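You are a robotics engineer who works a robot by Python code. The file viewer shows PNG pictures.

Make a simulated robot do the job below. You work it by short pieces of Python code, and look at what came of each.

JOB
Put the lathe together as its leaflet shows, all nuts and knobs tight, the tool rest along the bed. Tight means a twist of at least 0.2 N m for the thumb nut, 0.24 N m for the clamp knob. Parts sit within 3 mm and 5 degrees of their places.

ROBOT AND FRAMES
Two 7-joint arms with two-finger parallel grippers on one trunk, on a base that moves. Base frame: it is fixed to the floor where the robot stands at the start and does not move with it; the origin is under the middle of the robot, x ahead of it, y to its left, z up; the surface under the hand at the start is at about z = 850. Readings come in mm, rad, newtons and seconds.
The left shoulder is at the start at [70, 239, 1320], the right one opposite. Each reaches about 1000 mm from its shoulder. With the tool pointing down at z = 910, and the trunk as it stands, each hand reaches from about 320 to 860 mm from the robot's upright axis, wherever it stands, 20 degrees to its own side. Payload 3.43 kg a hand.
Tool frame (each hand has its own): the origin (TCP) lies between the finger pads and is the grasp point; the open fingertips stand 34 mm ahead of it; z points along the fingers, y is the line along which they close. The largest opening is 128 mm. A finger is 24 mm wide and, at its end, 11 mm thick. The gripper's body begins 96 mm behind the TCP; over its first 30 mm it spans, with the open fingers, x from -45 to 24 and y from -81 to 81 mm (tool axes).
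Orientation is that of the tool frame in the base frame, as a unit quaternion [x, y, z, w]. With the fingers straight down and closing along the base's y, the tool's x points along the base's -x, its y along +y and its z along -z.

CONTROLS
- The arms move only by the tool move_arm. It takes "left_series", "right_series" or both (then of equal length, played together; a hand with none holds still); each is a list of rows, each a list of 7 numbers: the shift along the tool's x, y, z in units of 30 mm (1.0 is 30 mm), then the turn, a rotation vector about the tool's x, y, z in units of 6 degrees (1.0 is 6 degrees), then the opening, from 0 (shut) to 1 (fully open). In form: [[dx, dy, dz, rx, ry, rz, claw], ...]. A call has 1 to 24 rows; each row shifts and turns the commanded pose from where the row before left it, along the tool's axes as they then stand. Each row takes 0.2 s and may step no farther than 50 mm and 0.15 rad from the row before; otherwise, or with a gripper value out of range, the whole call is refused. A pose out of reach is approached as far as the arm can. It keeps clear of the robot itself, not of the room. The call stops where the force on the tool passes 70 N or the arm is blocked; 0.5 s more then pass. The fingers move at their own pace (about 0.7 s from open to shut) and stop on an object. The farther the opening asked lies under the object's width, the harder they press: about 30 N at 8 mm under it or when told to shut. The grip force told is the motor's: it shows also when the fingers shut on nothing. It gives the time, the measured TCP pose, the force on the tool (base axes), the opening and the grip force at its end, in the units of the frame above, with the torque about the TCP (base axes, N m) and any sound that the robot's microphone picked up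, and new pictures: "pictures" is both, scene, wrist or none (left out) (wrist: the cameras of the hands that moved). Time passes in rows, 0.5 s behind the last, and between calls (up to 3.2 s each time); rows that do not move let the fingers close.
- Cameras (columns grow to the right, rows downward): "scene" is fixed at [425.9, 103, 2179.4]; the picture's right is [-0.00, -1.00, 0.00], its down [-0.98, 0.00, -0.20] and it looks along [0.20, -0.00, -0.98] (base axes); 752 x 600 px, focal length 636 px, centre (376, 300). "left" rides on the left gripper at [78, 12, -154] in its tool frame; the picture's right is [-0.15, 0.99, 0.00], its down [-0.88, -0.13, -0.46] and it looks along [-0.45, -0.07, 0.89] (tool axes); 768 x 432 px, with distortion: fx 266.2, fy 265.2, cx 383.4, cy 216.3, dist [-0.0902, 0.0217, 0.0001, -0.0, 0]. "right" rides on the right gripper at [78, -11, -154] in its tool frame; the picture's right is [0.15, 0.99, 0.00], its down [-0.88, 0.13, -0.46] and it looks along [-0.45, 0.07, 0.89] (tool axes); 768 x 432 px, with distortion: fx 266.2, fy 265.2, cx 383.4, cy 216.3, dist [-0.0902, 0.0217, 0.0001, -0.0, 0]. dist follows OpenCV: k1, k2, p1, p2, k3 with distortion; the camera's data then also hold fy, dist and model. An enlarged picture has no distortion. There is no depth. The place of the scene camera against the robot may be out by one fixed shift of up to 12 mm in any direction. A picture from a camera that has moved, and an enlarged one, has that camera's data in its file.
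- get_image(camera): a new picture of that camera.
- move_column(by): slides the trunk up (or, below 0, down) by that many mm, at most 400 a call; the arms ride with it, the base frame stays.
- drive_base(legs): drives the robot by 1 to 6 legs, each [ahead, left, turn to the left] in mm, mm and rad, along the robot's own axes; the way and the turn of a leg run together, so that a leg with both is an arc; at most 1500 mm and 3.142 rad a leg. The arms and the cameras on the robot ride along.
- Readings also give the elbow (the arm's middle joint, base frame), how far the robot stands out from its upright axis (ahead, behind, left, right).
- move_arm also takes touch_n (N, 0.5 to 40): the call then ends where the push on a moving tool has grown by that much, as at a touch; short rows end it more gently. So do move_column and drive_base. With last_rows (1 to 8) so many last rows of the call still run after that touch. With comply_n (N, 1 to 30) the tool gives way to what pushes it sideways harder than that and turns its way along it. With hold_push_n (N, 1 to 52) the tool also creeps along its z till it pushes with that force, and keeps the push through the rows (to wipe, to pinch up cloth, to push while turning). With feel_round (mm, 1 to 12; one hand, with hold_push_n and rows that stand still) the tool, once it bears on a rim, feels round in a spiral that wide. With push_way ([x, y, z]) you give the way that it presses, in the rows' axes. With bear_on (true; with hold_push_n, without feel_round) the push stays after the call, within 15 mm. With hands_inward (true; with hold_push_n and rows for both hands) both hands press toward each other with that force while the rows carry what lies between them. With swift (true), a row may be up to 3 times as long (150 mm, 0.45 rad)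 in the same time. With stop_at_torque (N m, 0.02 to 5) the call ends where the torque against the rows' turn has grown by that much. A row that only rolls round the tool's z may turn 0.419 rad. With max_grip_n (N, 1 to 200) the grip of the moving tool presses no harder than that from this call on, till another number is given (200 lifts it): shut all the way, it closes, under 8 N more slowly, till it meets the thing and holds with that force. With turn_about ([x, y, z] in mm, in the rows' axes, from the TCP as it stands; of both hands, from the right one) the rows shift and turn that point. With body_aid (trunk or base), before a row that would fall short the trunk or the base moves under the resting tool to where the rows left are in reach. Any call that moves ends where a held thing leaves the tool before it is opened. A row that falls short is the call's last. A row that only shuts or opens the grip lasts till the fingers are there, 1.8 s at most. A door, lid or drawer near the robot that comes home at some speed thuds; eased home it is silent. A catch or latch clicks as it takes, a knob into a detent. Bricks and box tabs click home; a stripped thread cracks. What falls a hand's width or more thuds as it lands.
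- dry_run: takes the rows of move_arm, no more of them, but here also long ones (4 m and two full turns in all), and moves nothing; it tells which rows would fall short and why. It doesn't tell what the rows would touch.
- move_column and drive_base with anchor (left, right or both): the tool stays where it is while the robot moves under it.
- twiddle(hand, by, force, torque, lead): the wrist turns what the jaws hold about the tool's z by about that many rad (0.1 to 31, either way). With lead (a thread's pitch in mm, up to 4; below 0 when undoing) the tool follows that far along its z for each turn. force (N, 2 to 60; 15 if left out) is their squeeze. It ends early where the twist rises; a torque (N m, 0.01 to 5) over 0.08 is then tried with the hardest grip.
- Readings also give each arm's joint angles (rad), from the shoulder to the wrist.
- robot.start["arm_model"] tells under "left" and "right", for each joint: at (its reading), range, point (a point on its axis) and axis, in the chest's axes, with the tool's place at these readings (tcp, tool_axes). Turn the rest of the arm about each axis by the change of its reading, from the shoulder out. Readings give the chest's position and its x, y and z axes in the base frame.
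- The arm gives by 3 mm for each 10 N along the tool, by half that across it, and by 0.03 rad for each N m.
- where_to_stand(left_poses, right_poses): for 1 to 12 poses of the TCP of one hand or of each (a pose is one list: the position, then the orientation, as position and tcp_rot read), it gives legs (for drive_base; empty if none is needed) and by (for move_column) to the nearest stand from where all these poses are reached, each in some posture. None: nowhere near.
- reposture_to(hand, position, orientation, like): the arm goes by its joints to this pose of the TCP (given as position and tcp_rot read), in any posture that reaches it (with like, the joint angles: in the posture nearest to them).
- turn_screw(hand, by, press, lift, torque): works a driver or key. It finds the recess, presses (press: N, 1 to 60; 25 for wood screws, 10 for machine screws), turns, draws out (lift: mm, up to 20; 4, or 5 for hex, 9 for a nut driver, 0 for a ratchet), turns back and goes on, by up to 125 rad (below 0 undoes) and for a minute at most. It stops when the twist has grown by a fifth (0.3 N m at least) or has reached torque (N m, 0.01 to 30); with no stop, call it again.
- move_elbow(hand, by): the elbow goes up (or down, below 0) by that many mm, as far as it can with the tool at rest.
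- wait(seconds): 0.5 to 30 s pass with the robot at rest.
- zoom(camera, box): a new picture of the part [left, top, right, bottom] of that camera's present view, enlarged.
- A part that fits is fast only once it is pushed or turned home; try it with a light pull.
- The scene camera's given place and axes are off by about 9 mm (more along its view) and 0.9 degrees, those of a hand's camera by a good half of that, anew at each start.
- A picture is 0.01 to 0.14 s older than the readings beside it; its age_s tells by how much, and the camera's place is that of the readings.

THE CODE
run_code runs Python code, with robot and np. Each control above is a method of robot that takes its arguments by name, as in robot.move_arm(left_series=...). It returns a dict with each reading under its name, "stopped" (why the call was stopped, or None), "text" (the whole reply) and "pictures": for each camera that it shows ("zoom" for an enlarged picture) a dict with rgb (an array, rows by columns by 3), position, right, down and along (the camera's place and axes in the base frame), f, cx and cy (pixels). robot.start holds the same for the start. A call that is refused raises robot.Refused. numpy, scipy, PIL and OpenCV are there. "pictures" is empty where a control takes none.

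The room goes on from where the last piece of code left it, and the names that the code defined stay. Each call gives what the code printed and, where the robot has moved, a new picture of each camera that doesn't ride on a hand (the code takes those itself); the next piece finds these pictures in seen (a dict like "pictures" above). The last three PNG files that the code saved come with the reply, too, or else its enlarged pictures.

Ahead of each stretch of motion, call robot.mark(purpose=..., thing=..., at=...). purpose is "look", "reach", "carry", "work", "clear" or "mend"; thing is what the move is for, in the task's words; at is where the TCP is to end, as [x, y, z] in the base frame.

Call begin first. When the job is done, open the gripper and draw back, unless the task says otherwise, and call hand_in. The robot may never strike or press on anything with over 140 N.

Request:
begin()

```text
The code runs in /workdir/runs/start0.
clock: 0.0
left_position: [527.3, 381.2, 1177.1]
left_tcp_rot: [-0.001, 1.0, 0.0, 0.0]
left_force: [0.0, 0.3, -0.3]
left_wrist_torque: [0.01, 0.01, -0.01]
left_grip_width: 128.0
left_grasp_force: 0.2
left_joint angles: [-0.637, 2.253, 0.529, 1.974, 2.0, -1.178, 0.705]
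left_elbow: [261.6, 563.2, 1531.7]
right_position: [439.2, -51.8, 1226.2]
right_tcp_rot: [0.0, 1.0, -0.001, -0.001]
right_force: [-1.1, -0.3, -0.2]
right_wrist_torque: [0.01, 0.01, 0.02]
right_grip_width: 128.0
right_grasp_force: 0.1
right_joint angles: [1.623, 0.379, -1.187, 2.135, -1.307, 1.881, -1.333]
right_elbow: [479.9, -369.1, 1355.5]
trunk travel left (down, up): [-800.0, 140.0]
robot x, y, heading: [-0.5, 1.0, 0.001]
stands out: [584.0, 299.0, 652.0, 442.0]
chest position: [5.0, 1.9, 1320.1]
chest axes: [[1.0, 0.0, -0.0038], [0.0, 1.0, -0.0011], [0.0038, 0.0011, 1.0]]
at 0 s; pictures: scene
```

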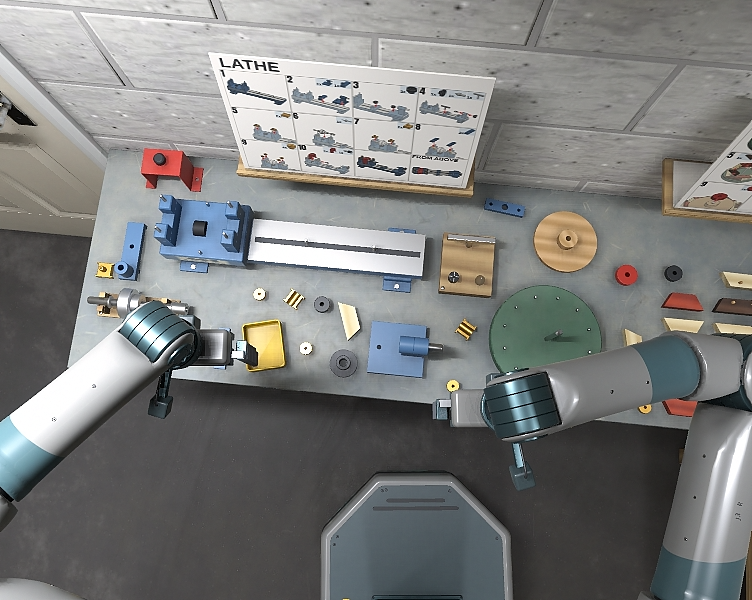

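```python
from PIL import Image
import os
print(robot.start.keys())
print(robot.start['arm_model'])
def save(p,name):
    Image.fromarray(np.asarray(p['rgb']).astype(np.uint8)).save(name)
def z(cam,box,name):
    r=robot.zoom(camera=cam,box=box)
    p=r['pictures']['zoom']; save(p,name); print(p['rgb'].shape,{k:v for k,v in p.items() if k!='rgb'})
    return p
p=z('scene',[205,45,355,190],'a.png')
p=z('scene',[345,55,495,195],'b.png')
p=z('scene',[200,40,500,200],'c.png')
```

```text
dict_keys(['stopped', 'text', 'clock', 'left_position', 'left_tcp_rot', 'left_force', 'left_wrist_torque', 'left_grip_width', 'left_grasp_force', 'left_joint angles', 'left_elbow', 'right_position', 'right_tcp_rot', 'right_force', 'right_wrist_torque', 'right_grip_width', 'right_grasp_force', 'right_joint angles', 'right_elbow', 'trunk travel left (down, up)', 'robot x, y, heading', 'stands out', 'chest position', 'chest axes', 'pictures', 'arm_model'])
{'left': {'at': [-0.6367, 2.25252, 0.52971, 1.97362, 2.00085, -1.17757, 0.70494], 'range': [[-1.15192, 2.96706], [-0.40143, 2.56563], [-2.56563, 2.56563], [0.03491, 2.51327], [-2.86234, 2.86234], [-2.00713, 2.00713], [-3.00197, 3.00197]], 'point': [[65.0, 161.8, 0.8], [65.0, 237.9, 0.9], [112.9, 337.7, 66.3], [254.9, 560.0, 212.6], [354.2, 514.9, 184.6], [516.1, 378.3, 98.0], [516.6, 378.4, 43.0]], 'axis': [[0.0, -1.0, -0.0011], [0.8063, 0.0007, -0.5915], [-0.3727, -0.7759, -0.5089], [0.011, 0.5447, -0.8385], [-0.7075, 0.5968, 0.3784], [-0.6469, -0.7626, -0.0067], [-0.0082, -0.0018, 1.0]], 'slides': [False, False, False, False, False, False, False], 'tcp': [518.1, 378.7, -138.0], 'tool_axes': [[-1.0, -0.0015, -0.0082], [-0.0015, 1.0, 0.0018], [0.0082, 0.0018, -1.0]]}, 'right': {'at': [1.62228, 0.37821, -1.18682, 2.13541, -1.30778, 1.88129, -1.33343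], 'range': [[-1.15192, 2.96706], [-0.40143, 2.56563], [-2.56563, 2.56563], [0.03491, 2.51327], [-2.86234, 2.86234], [-2.00713, 2.00713], [-3.00197, 3.00197]], 'point': [[65.0, -164.8, 0.4], [65.0, -241.0, 0.3], [184.2, -288.4, 6.9], [473.0, -371.1, 35.0], [479.9, -266.6, 76.2], [428.4, -54.8, 146.2], [428.7, -54.7, 91.2]], 'axis': [[0.0, -1.0, -0.0011], [0.0553, 0.0011, -0.9985], [0.9279, -0.3693, 0.0509], [-0.1894, -0.3492, 0.9177], [-0.2252, 0.9252, 0.3056], [-0.9721, -0.2345, -0.0065], [0.0063, 0.0016, -1.0]], 'slides': [False, False, False, False, False, False, False], 'tcp': [429.9, -54.4, -89.8], 'tool_axes': [[-1.0, 0.0006, -0.0063], [0.0006, 1.0, 0.0016], [0.0063, 0.0016, -1.0]]}}
(600, 752, 3) {'position': array([ 425.9,  103. , 2179.4]), 'right': array([-0.0024, -1.    ,  0.    ]), 'down': array([-0.9801,  0.0023, -0.1986]), 'along': array([ 1.986e-01, -5.000e-04, -9.801e-01]), 'f': 2632.6, 'cx': 773.2, 'cy': 1055.2, 'age_s': 0.048}
(600, 752, 3) {'position': array([ 425.9,  103. , 2179.4]), 'right': array([-0.0024, -1.    ,  0.    ]), 'down': array([-0.9801,  0.0023, -0.1986]), 'along': array([ 1.986e-01, -5.000e-04, -9.801e-01]), 'f': 2726.6, 'cx': 187.4, 'cy': 1050.0, 'age_s': 0.048}
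(600, 752, 3) {'position': array([ 425.9,  103. , 2179.4]), 'right': array([-0.0024, -1.    ,  0.    ]), 'down': array([-0.9801,  0.0023, -0.1986]), 'along': array([ 1.986e-01, -5.000e-04, -9.801e-01]), 'f': 1594.8, 'cx': 441.2, 'cy': 751.2, 'age_s': 0.048}
at 0 s; pictures: a.png, b.png, c.png
```

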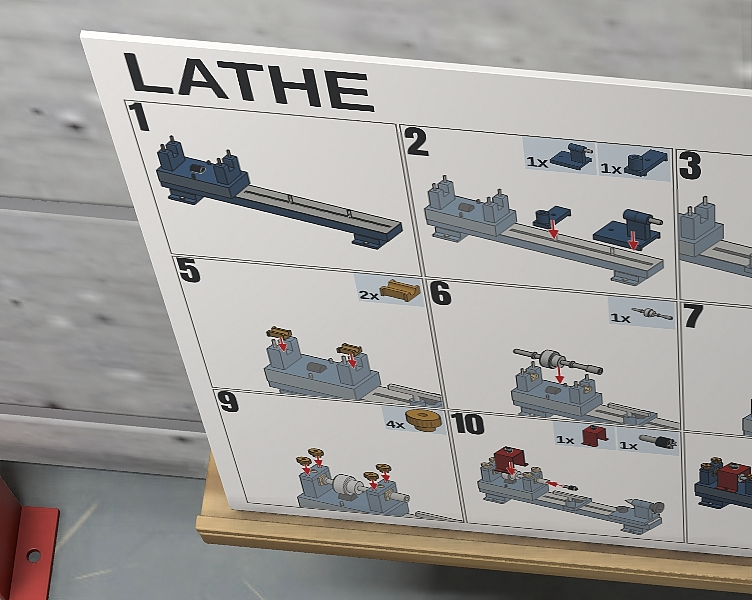

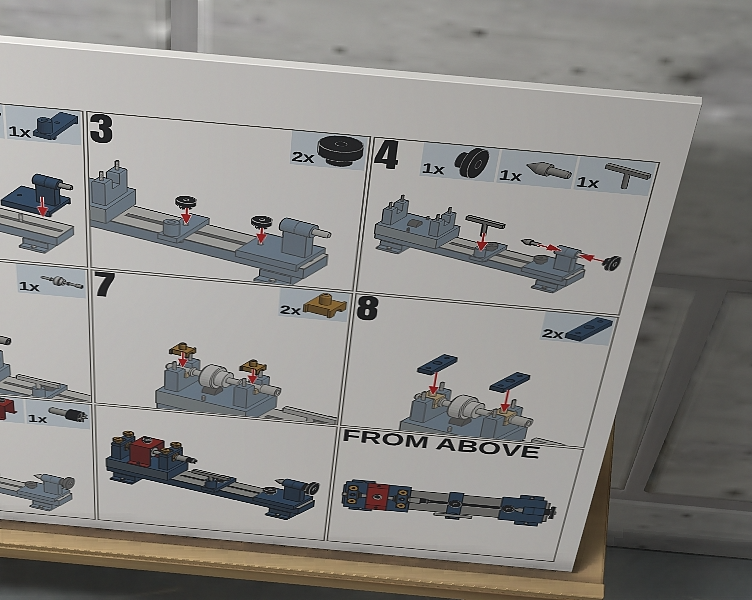

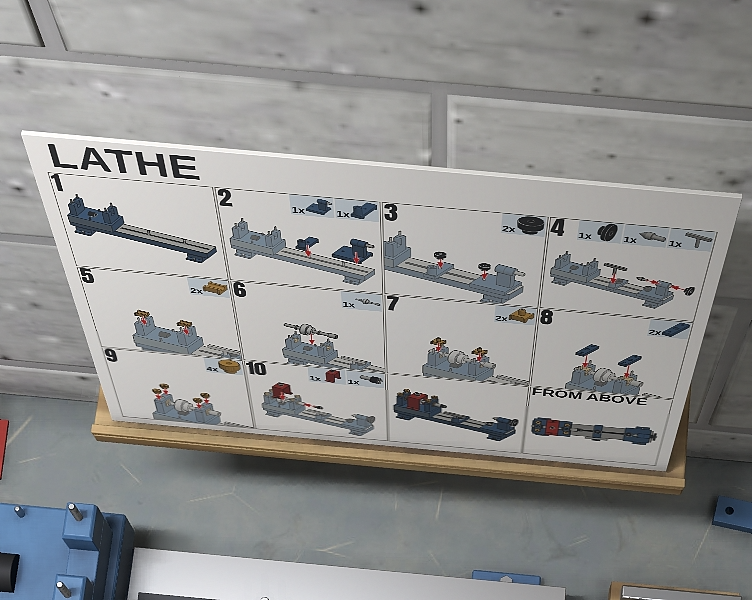

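```python
def z(cam,box,name=None):
    r=robot.zoom(camera=cam,box=box)
    p=r['pictures']['zoom']
    if name: save(p,name)
    return p
p=z('scene',[282,70,357,120],'a.png')
p=z('scene',[350,75,425,125],'b.png')
p=z('scene',[415,82,490,132],'c.png')
```

```text
at 0 s; pictures: a.png, b.png, c.png
```

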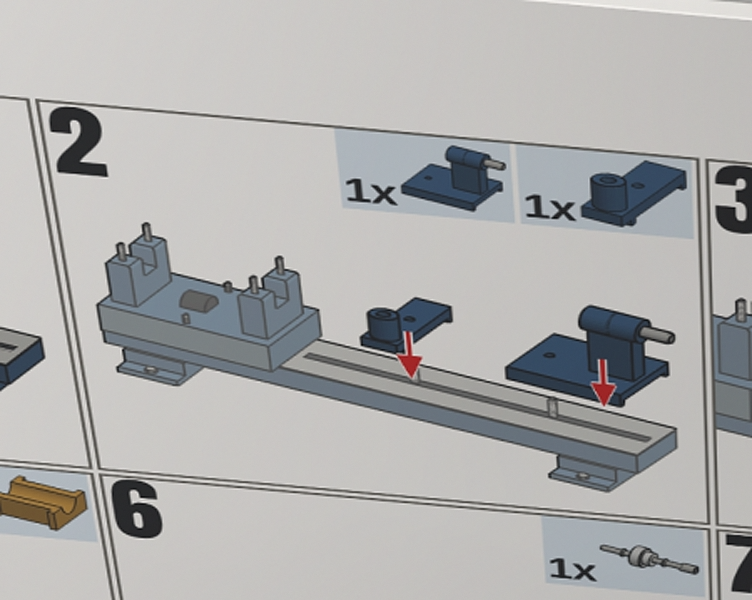

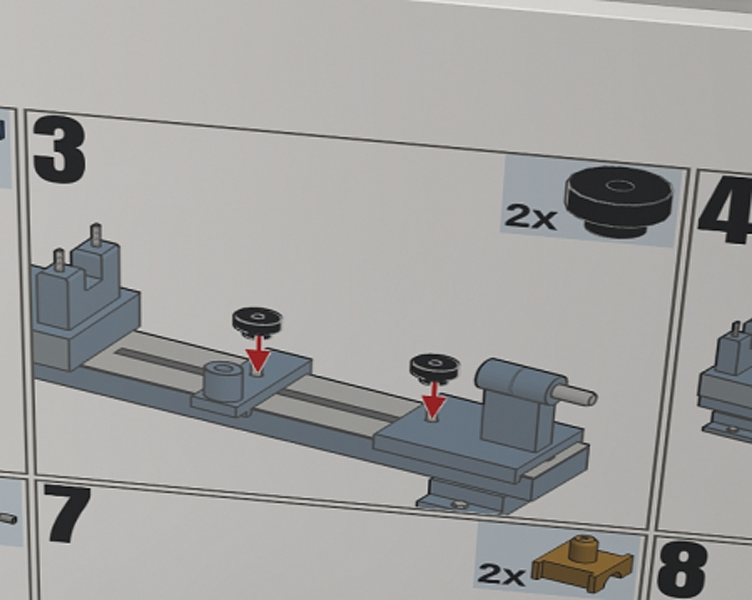

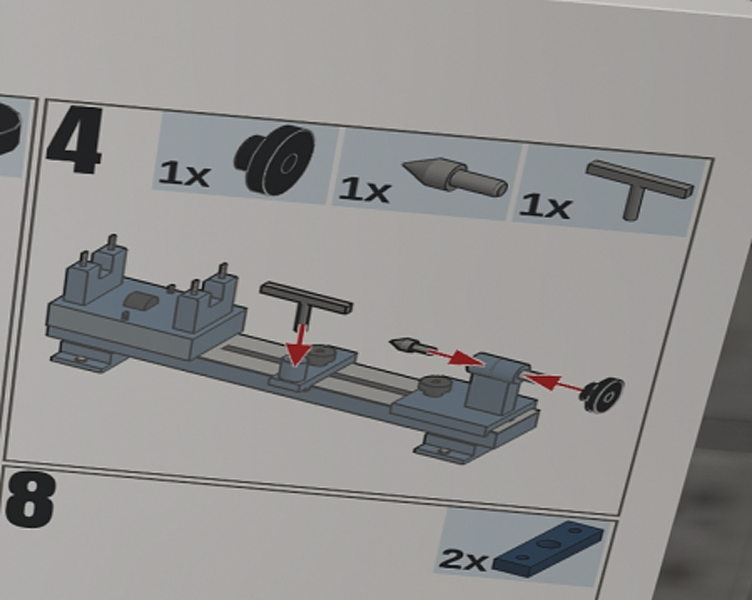

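```python
p=z('scene',[228,102,303,152],'a.png')
p=z('scene',[290,108,365,158],'b.png')
p=z('scene',[350,110,425,160],'c.png')
```

```text
at 0 s; pictures: a.png, b.png, c.png
```

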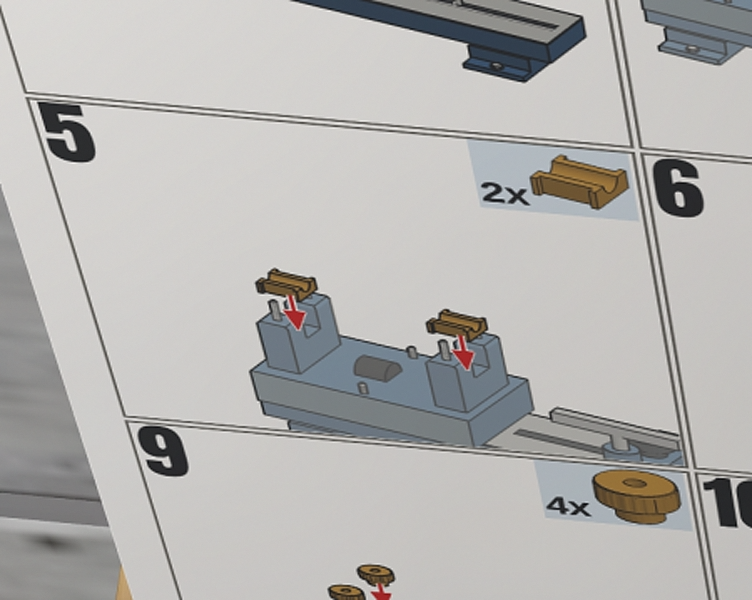

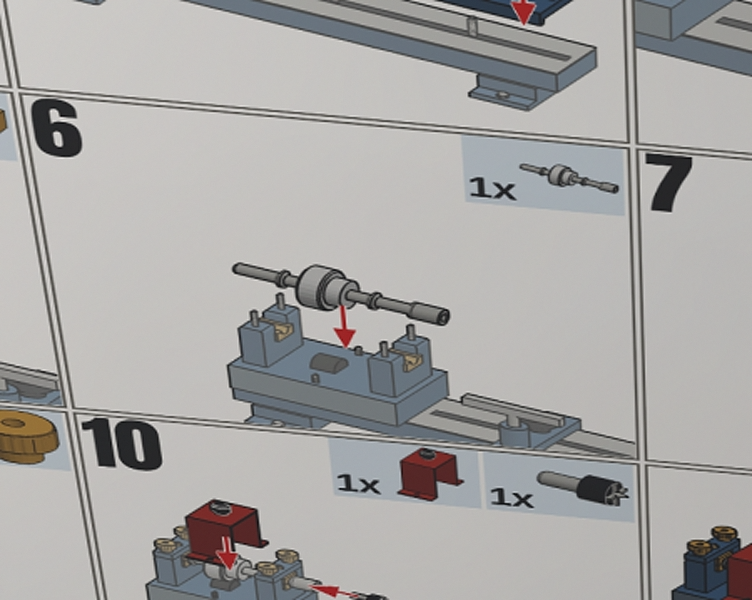

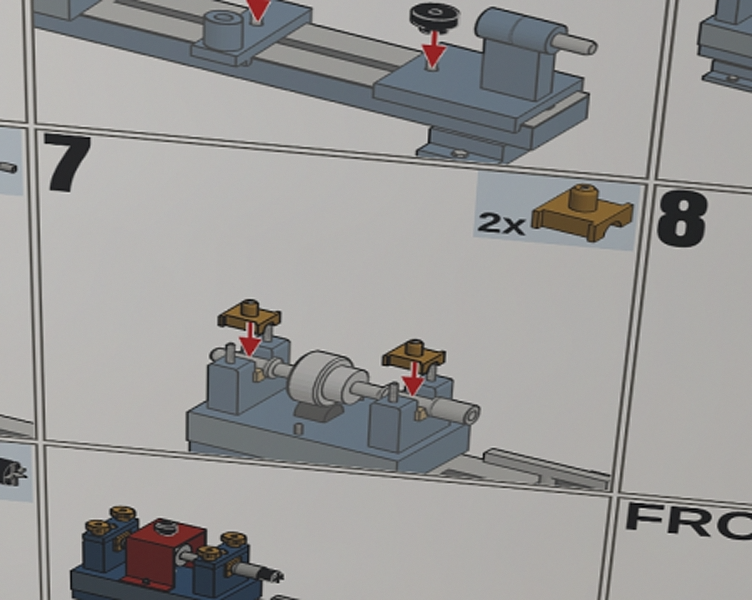

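```python
p=z('scene',[236,135,311,180],'a.png')
p=z('scene',[292,138,367,183],'b.png')
p=z('scene',[350,140,425,190],'c.png')
```

```text
at 0 s; pictures: a.png, b.png, c.png
```

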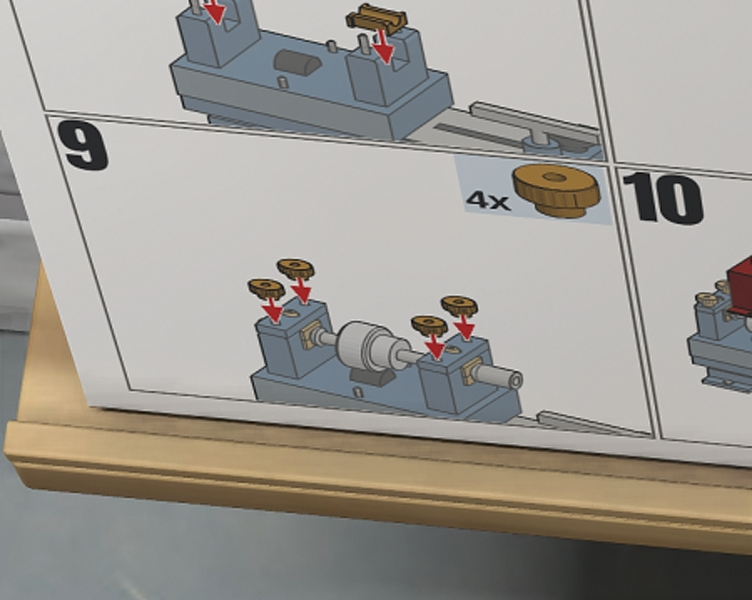

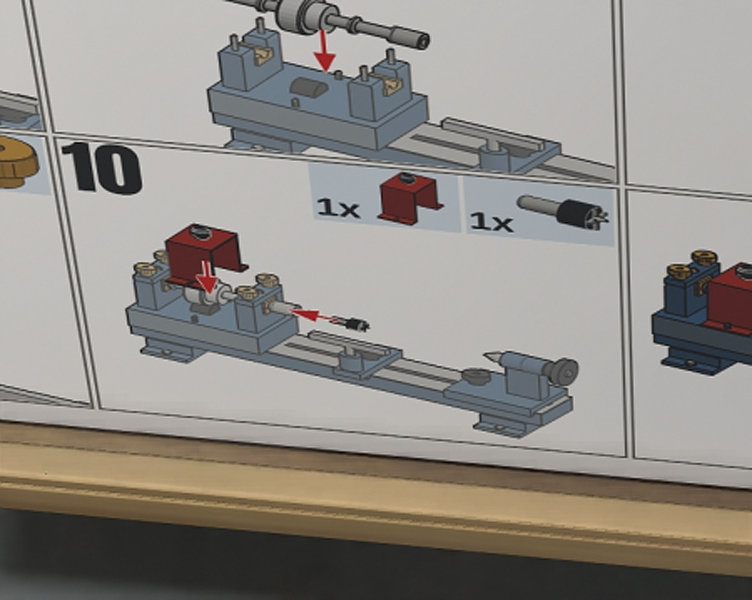

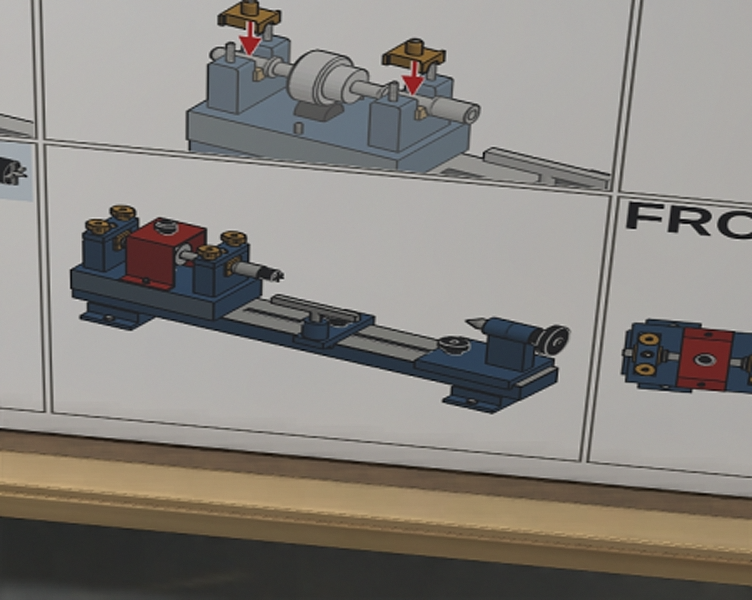

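```python
p=z('scene',[408,118,483,163],'a.png')
p=z('scene',[405,148,475,192],'b.png')
p=z('scene',[60,130,280,350],'c.png')
```

```text
at 0 s; pictures: a.png, b.png, c.png
```

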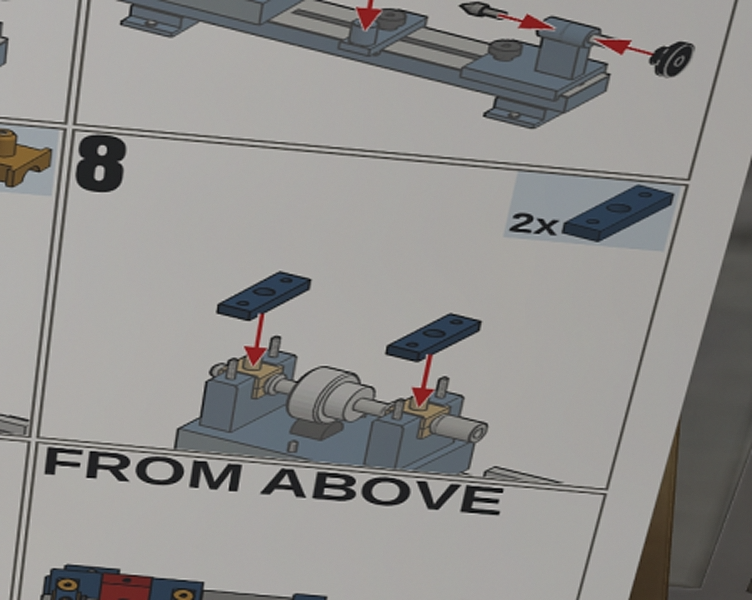

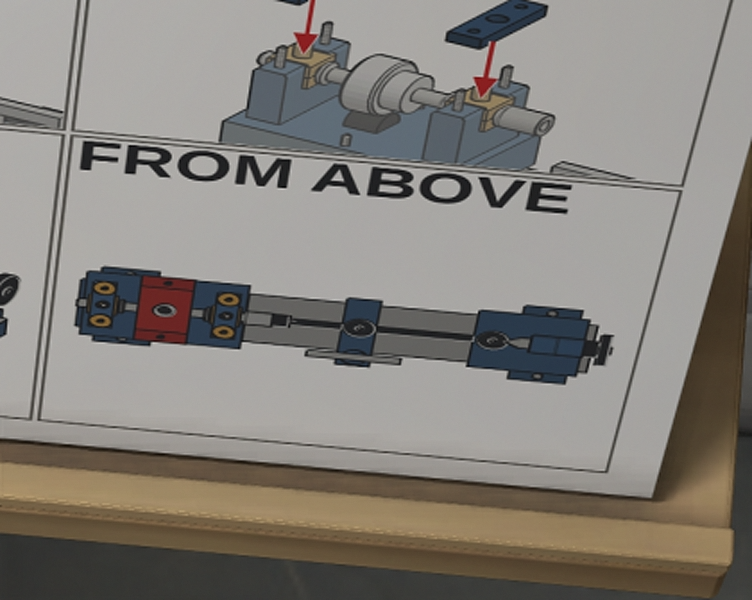

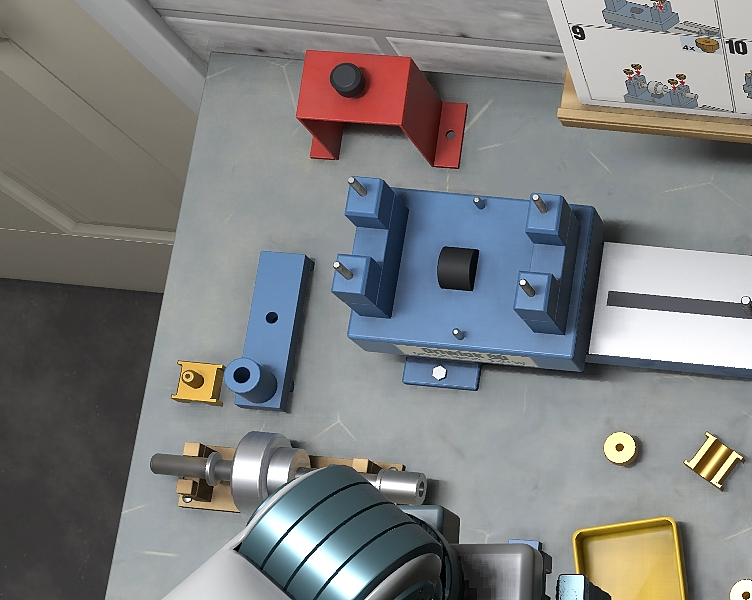

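```python
p=z('scene',[230,270,380,390],'a.png')
p=z('scene',[355,280,505,400],'b.png')
p=z('scene',[405,185,555,305],'c.png')
```

```text
at 0 s; pictures: a.png, b.png, c.png
```

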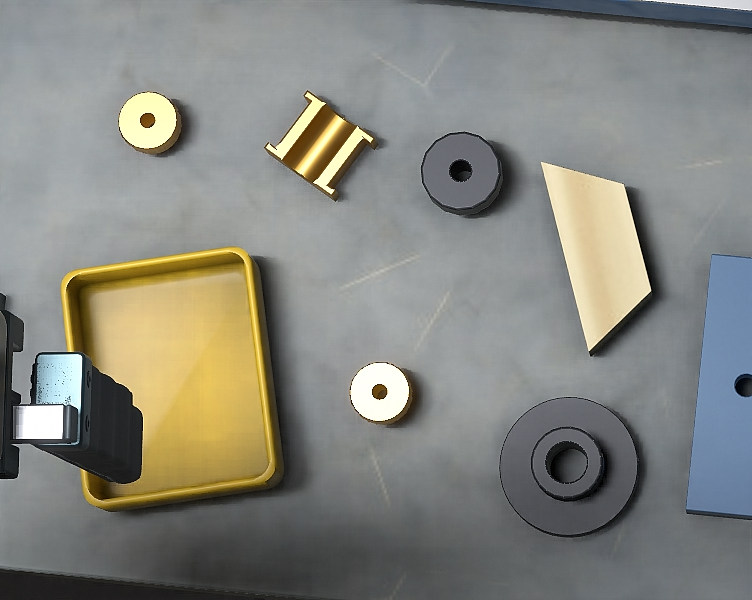

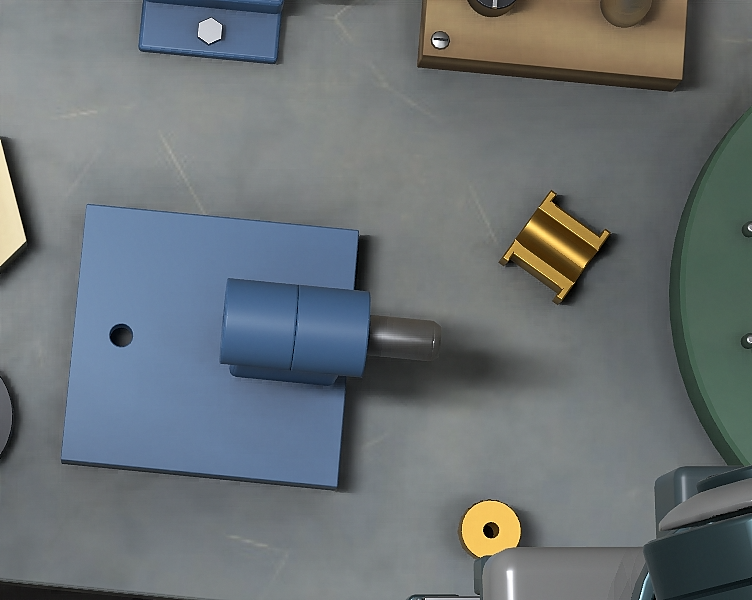

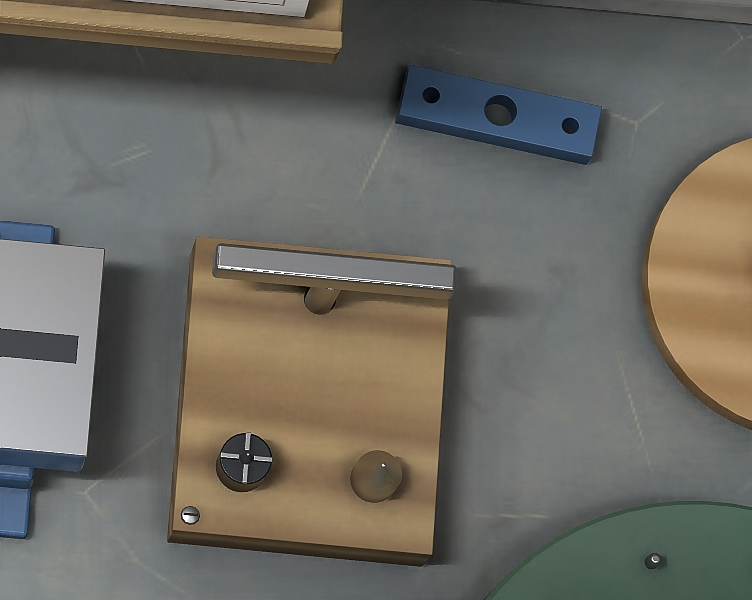

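```python
p=z('scene',[520,180,752,420],'a.png')
p=z('scene',[70,270,270,420],'b.png')
p=z('scene',[240,190,440,320],'c.png')
```

```text
at 0 s; pictures: a.png, b.png, c.png
```

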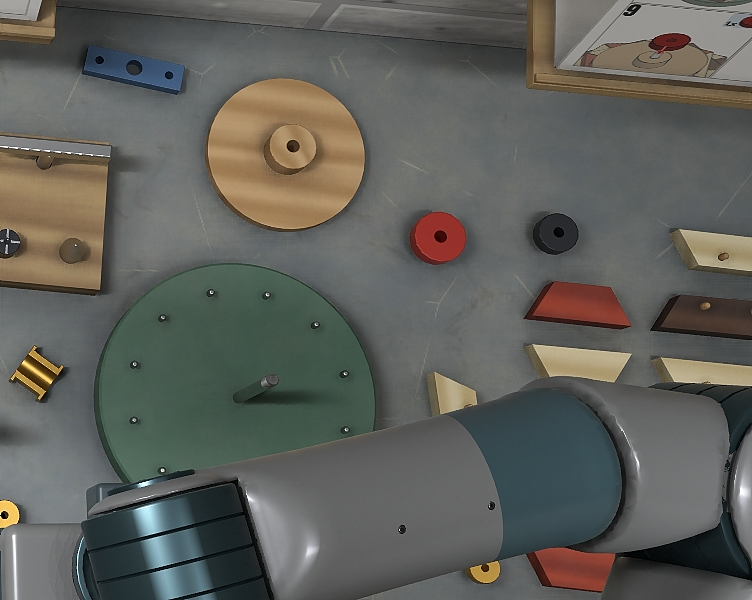

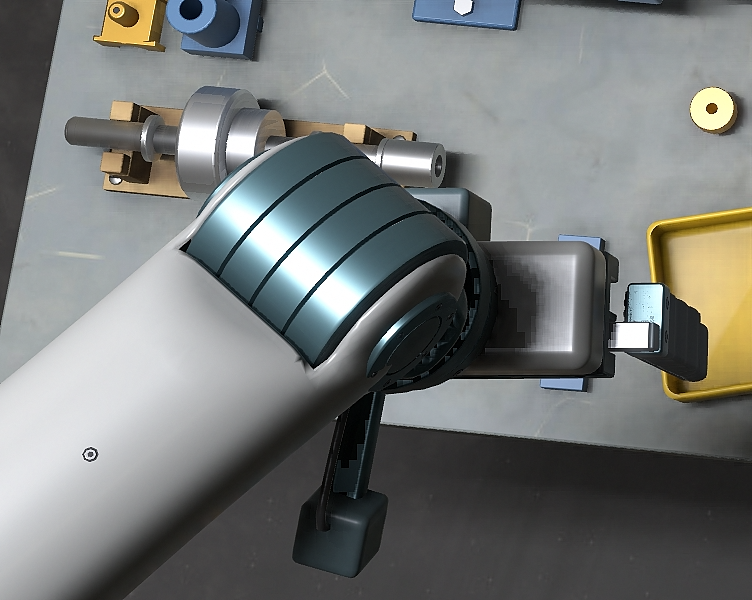

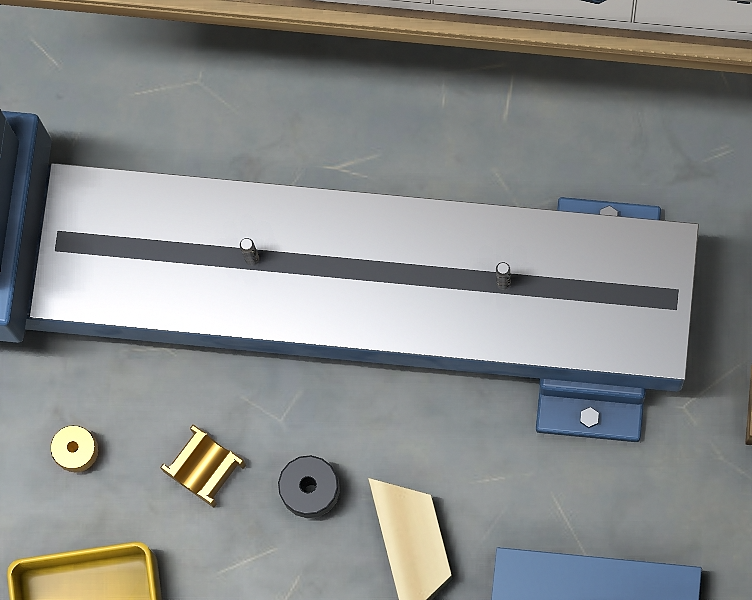

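```python
r=robot.get_image(camera='left'); pl=r['pictures']['left']; save(pl,'a.png'); print({k:v for k,v in pl.items() if k!='rgb'})
r=robot.get_image(camera='right'); pr=r['pictures']['right']; save(pr,'b.png'); print({k:v for k,v in pr.items() if k!='rgb'})
print(r['text'])
```

```text
{'position': array([ 448.9,  392.8, 1330.4]), 'right': array([ 0.1435,  0.9896, -0.    ]), 'down': array([ 0.8808, -0.1278,  0.4557]), 'along': array([ 0.4511, -0.0654, -0.8901]), 'f': 266.2, 'cx': 383.4, 'cy': 216.3, 'fy': 265.2, 'dist': array([-0.0902,  0.0217,  0.0001, -0.    ,  0.    ]), 'model': 'radial', 'age_s': 0.049}
{'position': array([ 361.6,  -62.6, 1379.4]), 'right': array([-0.1461,  0.9893, -0.001 ]), 'down': array([0.8809, 0.1306, 0.4549]), 'along': array([ 0.4502,  0.0656, -0.8905]), 'f': 266.2, 'cx': 383.4, 'cy': 216.3, 'fy': 265.2, 'dist': array([-0.0902,  0.0217,  0.0001, -0.    ,  0.    ]), 'model': 'radial', 'age_s': 0.024}
taken
at 0 s; pictures: a.png, b.png
```

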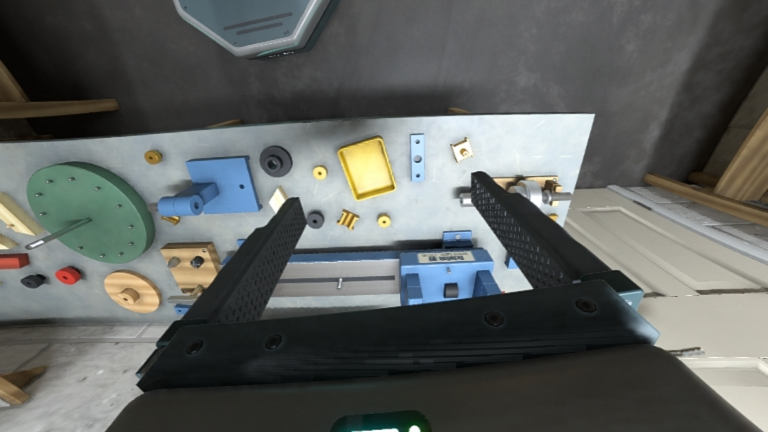

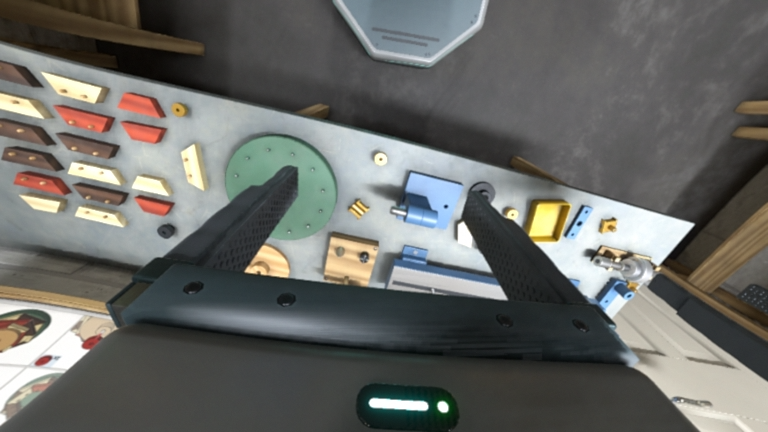

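```python
import time, cv2, pickle
print(os.getcwd(), cv2.__version__)
from scipy.spatial.transform import Rotation as Rot
from scipy.optimize import least_squares
np.set_printoptions(precision=2,suppress=True,linewidth=160)
def ray(p,u,v):
    d=p['along']+p['right']*(u-p['cx'])/p['f']+p['down']*(v-p['cy'])/p.get('fy',p['f'])
    return d/np.linalg.norm(d)
def onz(p,u,v,z_):
    d=ray(p,u,v); return p['position']+d*(z_-p['position'][2])/d[2]
S0=robot.start['pictures']['scene']
for n,(u,v) in dict(tail=(398,349),banjo=(132,252),k1=(322,304),k2=(673,273),hw=(343,363),tc=(480,280),dc=(454,277),rest=(470,238),ls1=(293,298),ls2=(466,328),sp=(135,303),us1=(105,270),cap1=(505,207),n1=(260,294),n2=(306,348),n3=(453,386),n4=(646,408),guard=(172,176),edge=(415,403),edge2=(68,368),back=(108,151)).items():
    print(n,onz(S0,u,v,860))
t=time.time()
p=z('left',[300,110,430,240],'a.png'); print(time.time()-t,p['rgb'].shape,{k:v for k,v in p.items() if k!='rgb'})
p=z('left',[400,110,590,240],'b.png')
p=z('left',[140,130,300,310],'c.png')
```

```text
/workdir/runs/start0 4.12.0
tail [588.98  56.74 860.  ]
banjo [799.75 626.4  860.  ]
k1 [684.9  216.46 860.  ]
k2 [ 750.53 -531.71  860.  ]
hw [560.07 171.09 860.  ]
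tc [ 736.18 -119.25  860.  ]
dc [742.88 -64.06 860.  ]
rest [ 829.32 -100.9   860.  ]
ls1 [698.   278.06 860.  ]
ls2 [632.88 -86.29 860.  ]
sp [688.   611.81 860.  ]
us1 [760.04 681.14 860.  ]
cap1 [ 899.5  -179.45  860.  ]
n1 [706.82 348.22 860.  ]
n2 [591.53 248.46 860.  ]
n3 [512.15 -55.83 860.  ]
n4 [ 466.51 -449.46  860.  ]
guard [973.06 551.08 860.  ]
edge [477.75  22.93 860.  ]
edge2 [551.08 740.57 860.  ]
back [1032.4   696.87  860.  ]
1.6353216171264648 (435, 768, 3) {'position': array([ 448.9,  392.8, 1330.4]), 'right': array([ 0.14,  0.99, -0.  ]), 'down': array([ 0.88, -0.13,  0.46]), 'along': array([ 0.45, -0.07, -0.89]), 'f': 869.9, 'cx': 445.9, 'cy': 356.7, 'age_s': 0.049}
at 0 s; pictures: a.png, b.png, c.png
```

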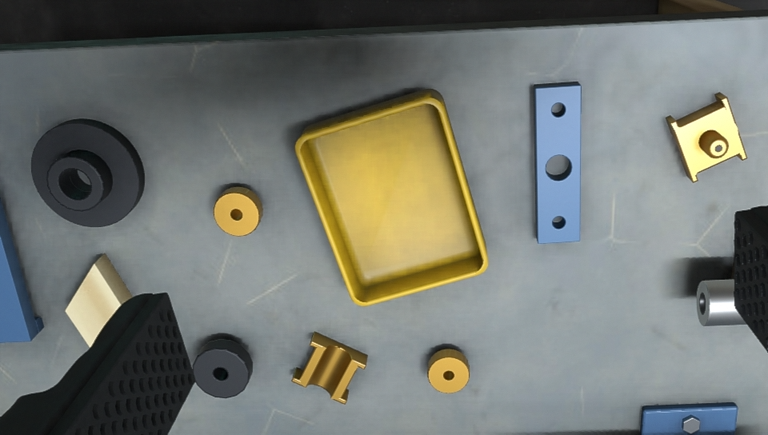

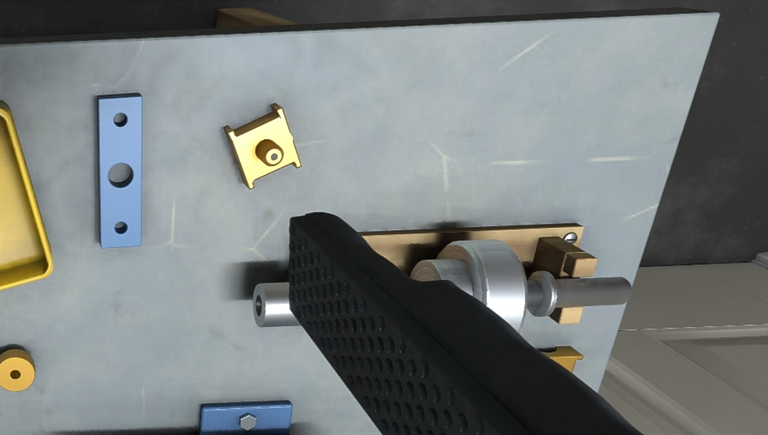

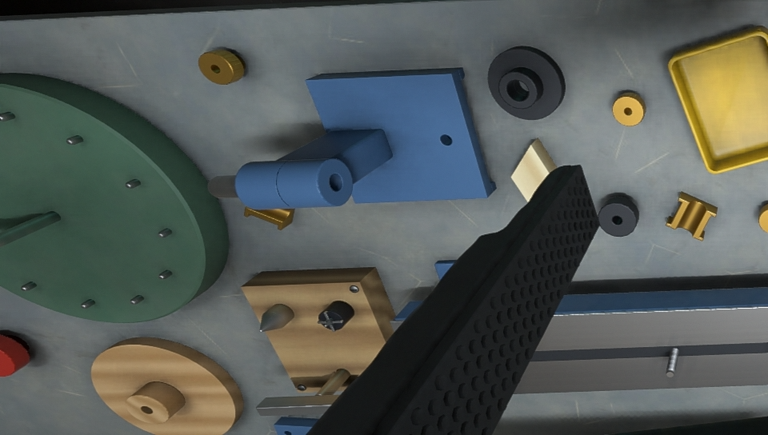

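```python
CAM0={'left':dict(t=np.array([78,12,-154.])),'right':dict(t=np.array([78,-11,-154.]))}
st=robot.start
def pose(r,h): return np.array(r[h+'_position'],float), Rot.from_quat(r[h+'_tcp_rot']).as_matrix()
for h,pp in (('left',pl),('right',pr)):
    P,R=pose(st,h)
    C=np.stack([pp['right'],pp['down'],pp['along']],1)
    print(h,R.T@(pp['position']-P)); print(np.round(R.T@C,4).tolist())
print(st['left_tcp_rot'],st['left_position'])
p1=z('left',[235,185,363,257],'a.png')
p2=z('left',[440,160,568,232],'b.png')
p3=z('right',[230,150,530,300],'c.png')
```

```text
left [  78.38   11.76 -153.3 ]
[[-0.1455, -0.8805, -0.451], [0.9893, -0.1296, -0.0663], [0.0, -0.4557, 0.8901]]
right [  77.91  -11.11 -153.02]
[[0.1461, -0.88, -0.452], [0.9893, 0.1297, 0.0674], [-0.0007, -0.4569, 0.8895]]
[-0.001, 1.0, 0.0, 0.0] [527.3, 381.2, 1177.1]
at 0 s; pictures: a.png, b.png, c.png
```

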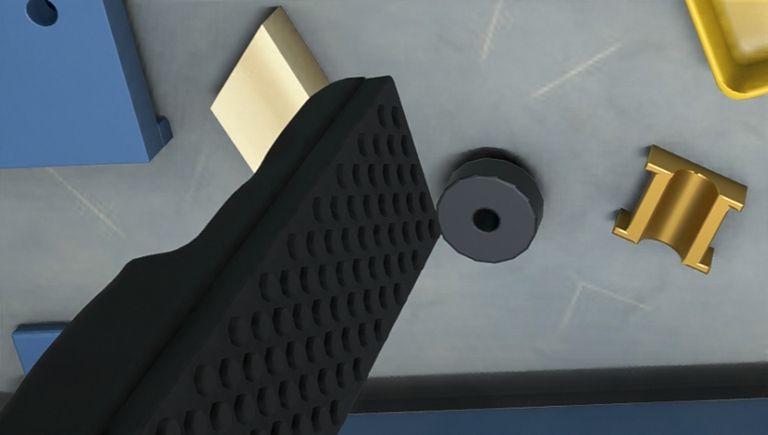

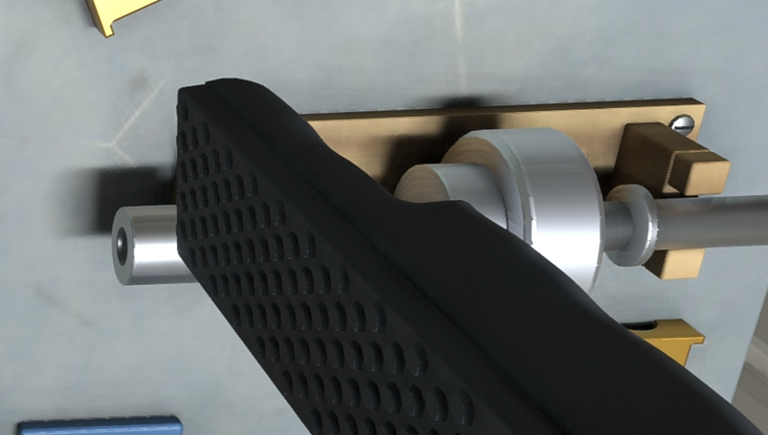

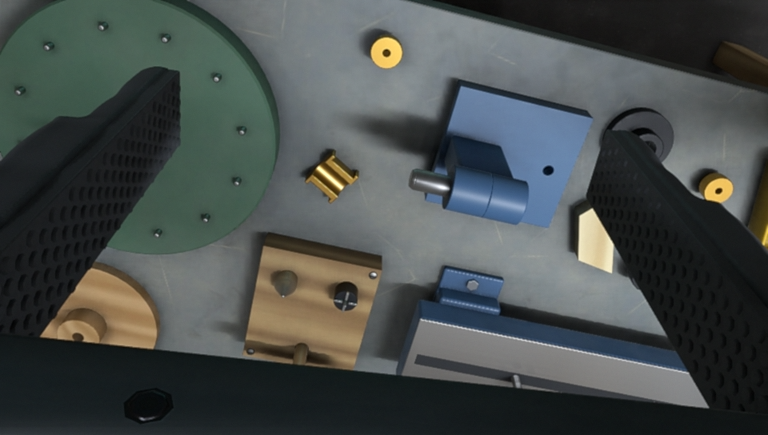

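```python
from PIL import ImageDraw
VIEWS=[]
DELTA={'scene':np.zeros(6),'left':np.zeros(6),'right':np.zeros(6)}   # rotvec (cam frame), translation (cam frame)
LAST=dict(robot.start); EPOCH=[0]
def orth(C):
    U,_,Vt=np.linalg.svd(C); return U@Vt
def mkview(cam,p):
    v=dict(id=len(VIEWS),cam=cam,t0=np.array(p['position'],float),C0=orth(np.stack([p['right'],p['down'],p['along']],1).astype(float)),
           f=p['f'],fy=p.get('fy',p['f']),cx=p['cx'],cy=p['cy'],dist=p.get('dist'),rgb=np.asarray(p['rgb']).astype(np.uint8),epoch=EPOCH[0])
    if cam!='scene': v['P'],v['R']=pose(LAST,cam); v['w']=LAST[cam+'_grip_width']
    VIEWS.append(v); return v
def campose(v,D=None):
    d=(D or DELTA)[v['cam']]
    return v['t0']+v['C0']@d[3:], v['C0']@Rot.from_rotvec(d[:3]).as_matrix()
def proj(v,X,D=None):
    t,C=campose(v,D); Y=(np.asarray(X,float)-t)@C
    x=Y[...,0]/Y[...,2]; y=Y[...,1]/Y[...,2]
    if v['dist'] is not None:
        k=v['dist']; r2=x*x+y*y; s=1+k[0]*r2+k[1]*r2*r2
        x,y=x*s+2*k[2]*x*y, y*s+k[2]*(r2+2*y*y)
    return np.stack([v['cx']+v['f']*x,v['cy']+v['fy']*y],-1)
def vray(v,u,w,D=None):
    t,C=campose(v,D); x=(u-v['cx'])/v['f']; y=(w-v['cy'])/v['fy']
    if v['dist'] is not None:
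        k=v['dist']; x0,y0=x,y
        for _ in range(30):
            r2=x*x+y*y; s=1+k[0]*r2+k[1]*r2*r2; x,y=x0/s,y0/s
    d=C@np.array([x,y,1.]); return t,d/np.linalg.norm(d)
def vz(v,u,w,z_):
    t,d=vray(v,u,w); return t+d*(z_-t[2])/d[2]
def vplane(v,u,w,p0,n):
    t,d=vray(v,u,w); return t+d*((np.asarray(p0)-t)@n)/(d@n)
def tri(obs):
    A=np.zeros((3,3)); b=np.zeros(3); rs=[]
    for v,u,w in obs:
        t,d=vray(v,u,w); M=np.eye(3)-np.outer(d,d); A+=M; b+=M@t; rs.append((M,t))
    X=np.linalg.solve(A,b); return X,[round(float(np.linalg.norm(M@(X-t))),2) for M,t in rs]
FULL={}
def full(cam):
    v=mkview(cam,robot.get_image(camera=cam)['pictures'][cam]); FULL[cam]=v; return v
def zb(cam,box):
    return mkview(cam,robot.zoom(camera=cam,box=[float(b) for b in box])['pictures']['zoom'])
def zat(cam,X,mag=6):
    if cam not in FULL or FULL[cam]['epoch']!=EPOCH[0]: full(cam)
    u,w=proj(FULL[cam],X); W,H=(752,600) if cam=='scene' else (768,432)
    a,b=W/mag/2,H/mag/2
    u=np.clip(u,a,W-a); w=np.clip(w,b,H-b)
    return zb(cam,[u-a,w-b,u+a,w+b])
def crop(v,c,half,scale,polys=(),gain=1.0,label='',step=None):
    # enlarged crop with pixel ticks; coordinates are the view's pixels (pixel centres at integers)
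    hx,hy=(half,half) if np.isscalar(half) else half
    x0=int(round(c[0]-hx)); y0=int(round(c[1]-hy))
    M=np.array([[scale,0,-x0*scale],[0,scale,-y0*scale]],float)
    im=cv2.warpAffine(v['rgb'],M,(int(2*hx*scale),int(2*hy*scale)),flags=cv2.INTER_CUBIC)
    if gain!=1: im=(255*(im/255.)**(1/gain)).astype(np.uint8)
    im=np.ascontiguousarray(im)
    for pl_ in polys:
        col=(255,0,0)
        if isinstance(pl_,tuple): pl_,col=pl_
        q=(proj(v,np.atleast_2d(pl_))-[x0,y0])*scale
        if len(q)==1: cv2.drawMarker(im,tuple(int(round(a)) for a in q[0]),col,cv2.MARKER_CROSS,9,1)
        else: cv2.polylines(im,[np.round(q*16).astype(np.int32)],False,col,1,cv2.LINE_AA,4)
    step=step or (10 if scale>=4 else 20 if scale>=2 else 50)
    for x in range(-(-x0//step)*step,x0+int(2*hx),step):
        X=int((x-x0)*scale); cv2.line(im,(X,0),(X,6),(0,255,0),1); cv2.putText(im,str(x),(X-10,16),0,0.33,(0,255,0),1)
    for y in range(-(-y0//step)*step,y0+int(2*hy),step):
        Y=int((y-y0)*scale); cv2.line(im,(0,Y),(6,Y),(0,255,0),1); cv2.putText(im,str(y),(8,Y+4),0,0.33,(0,255,0),1)
    cv2.putText(im,'%s v%d'%(label,v['id']),(30,im.shape[0]-6),0,0.45,(255,255,0),1)
    return im
def whole(v,polys=(),scale=1,gain=1.0,label=''):
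    H,W=v['rgb'].shape[:2]; return crop(v,(W//2,H//2),(W//2,H//2),scale,polys,gain,label,step=50)
def mont(ims,cols,name):
    h=max(i.shape[0] for i in ims); w=max(i.shape[1] for i in ims); rows=-(-len(ims)//cols)
    M=np.zeros((rows*h,cols*w,3),np.uint8)
    for k,i in enumerate(ims): M[k//cols*h:k//cols*h+i.shape[0],k%cols*w:k%cols*w+i.shape[1]]=i
    Image.fromarray(M).save(name)
def circ(c,r,n=(0,0,1),N=48):
    n=np.array(n,float); n/=np.linalg.norm(n); a=np.cross(n,[1,0,0] if abs(n[0])<.9 else [0,1,0]); a/=np.linalg.norm(a); b=np.cross(n,a)
    t=np.linspace(0,2*np.pi,N+1); return np.asarray(c,float)+r*(np.outer(np.cos(t),a)+np.outer(np.sin(t),b))
for c in ('scene','left','right'): full(c)
FS=FULL['scene']
LM=dict(n1=vz(FS,260,294,865),n2=vz(FS,306,348,865),n3=vz(FS,453,386,865),n4=vz(FS,646,408,865),k1=vz(FS,322,304,867),k2=vz(FS,673,273,867),hw=vz(FS,343,363,872),
        th=vz(FS,379,347,870),b1=vz(FS,397,286,860),b2=vz(FS,193.5,267,860),scr=vz(FS,443,288,880),st1=vz(FS,306,240,915),st2=vz(FS,374,246,915),wd=vz(FS,569,238,885),us1=vz(FS,103,269,870))
ZV={}
for cam in ('scene','left','right'):
    ims=[]
    for n,X in LM.items():
        v=zat(cam,X); ZV[cam,n]=v
        ims.append(crop(v,proj(v,X),60,2,[X],label=n,gain=1.3))
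    mont(ims,5,cam+'.png')
```

```text
at 0 s; pictures: scene.png, left.png, right.png
```

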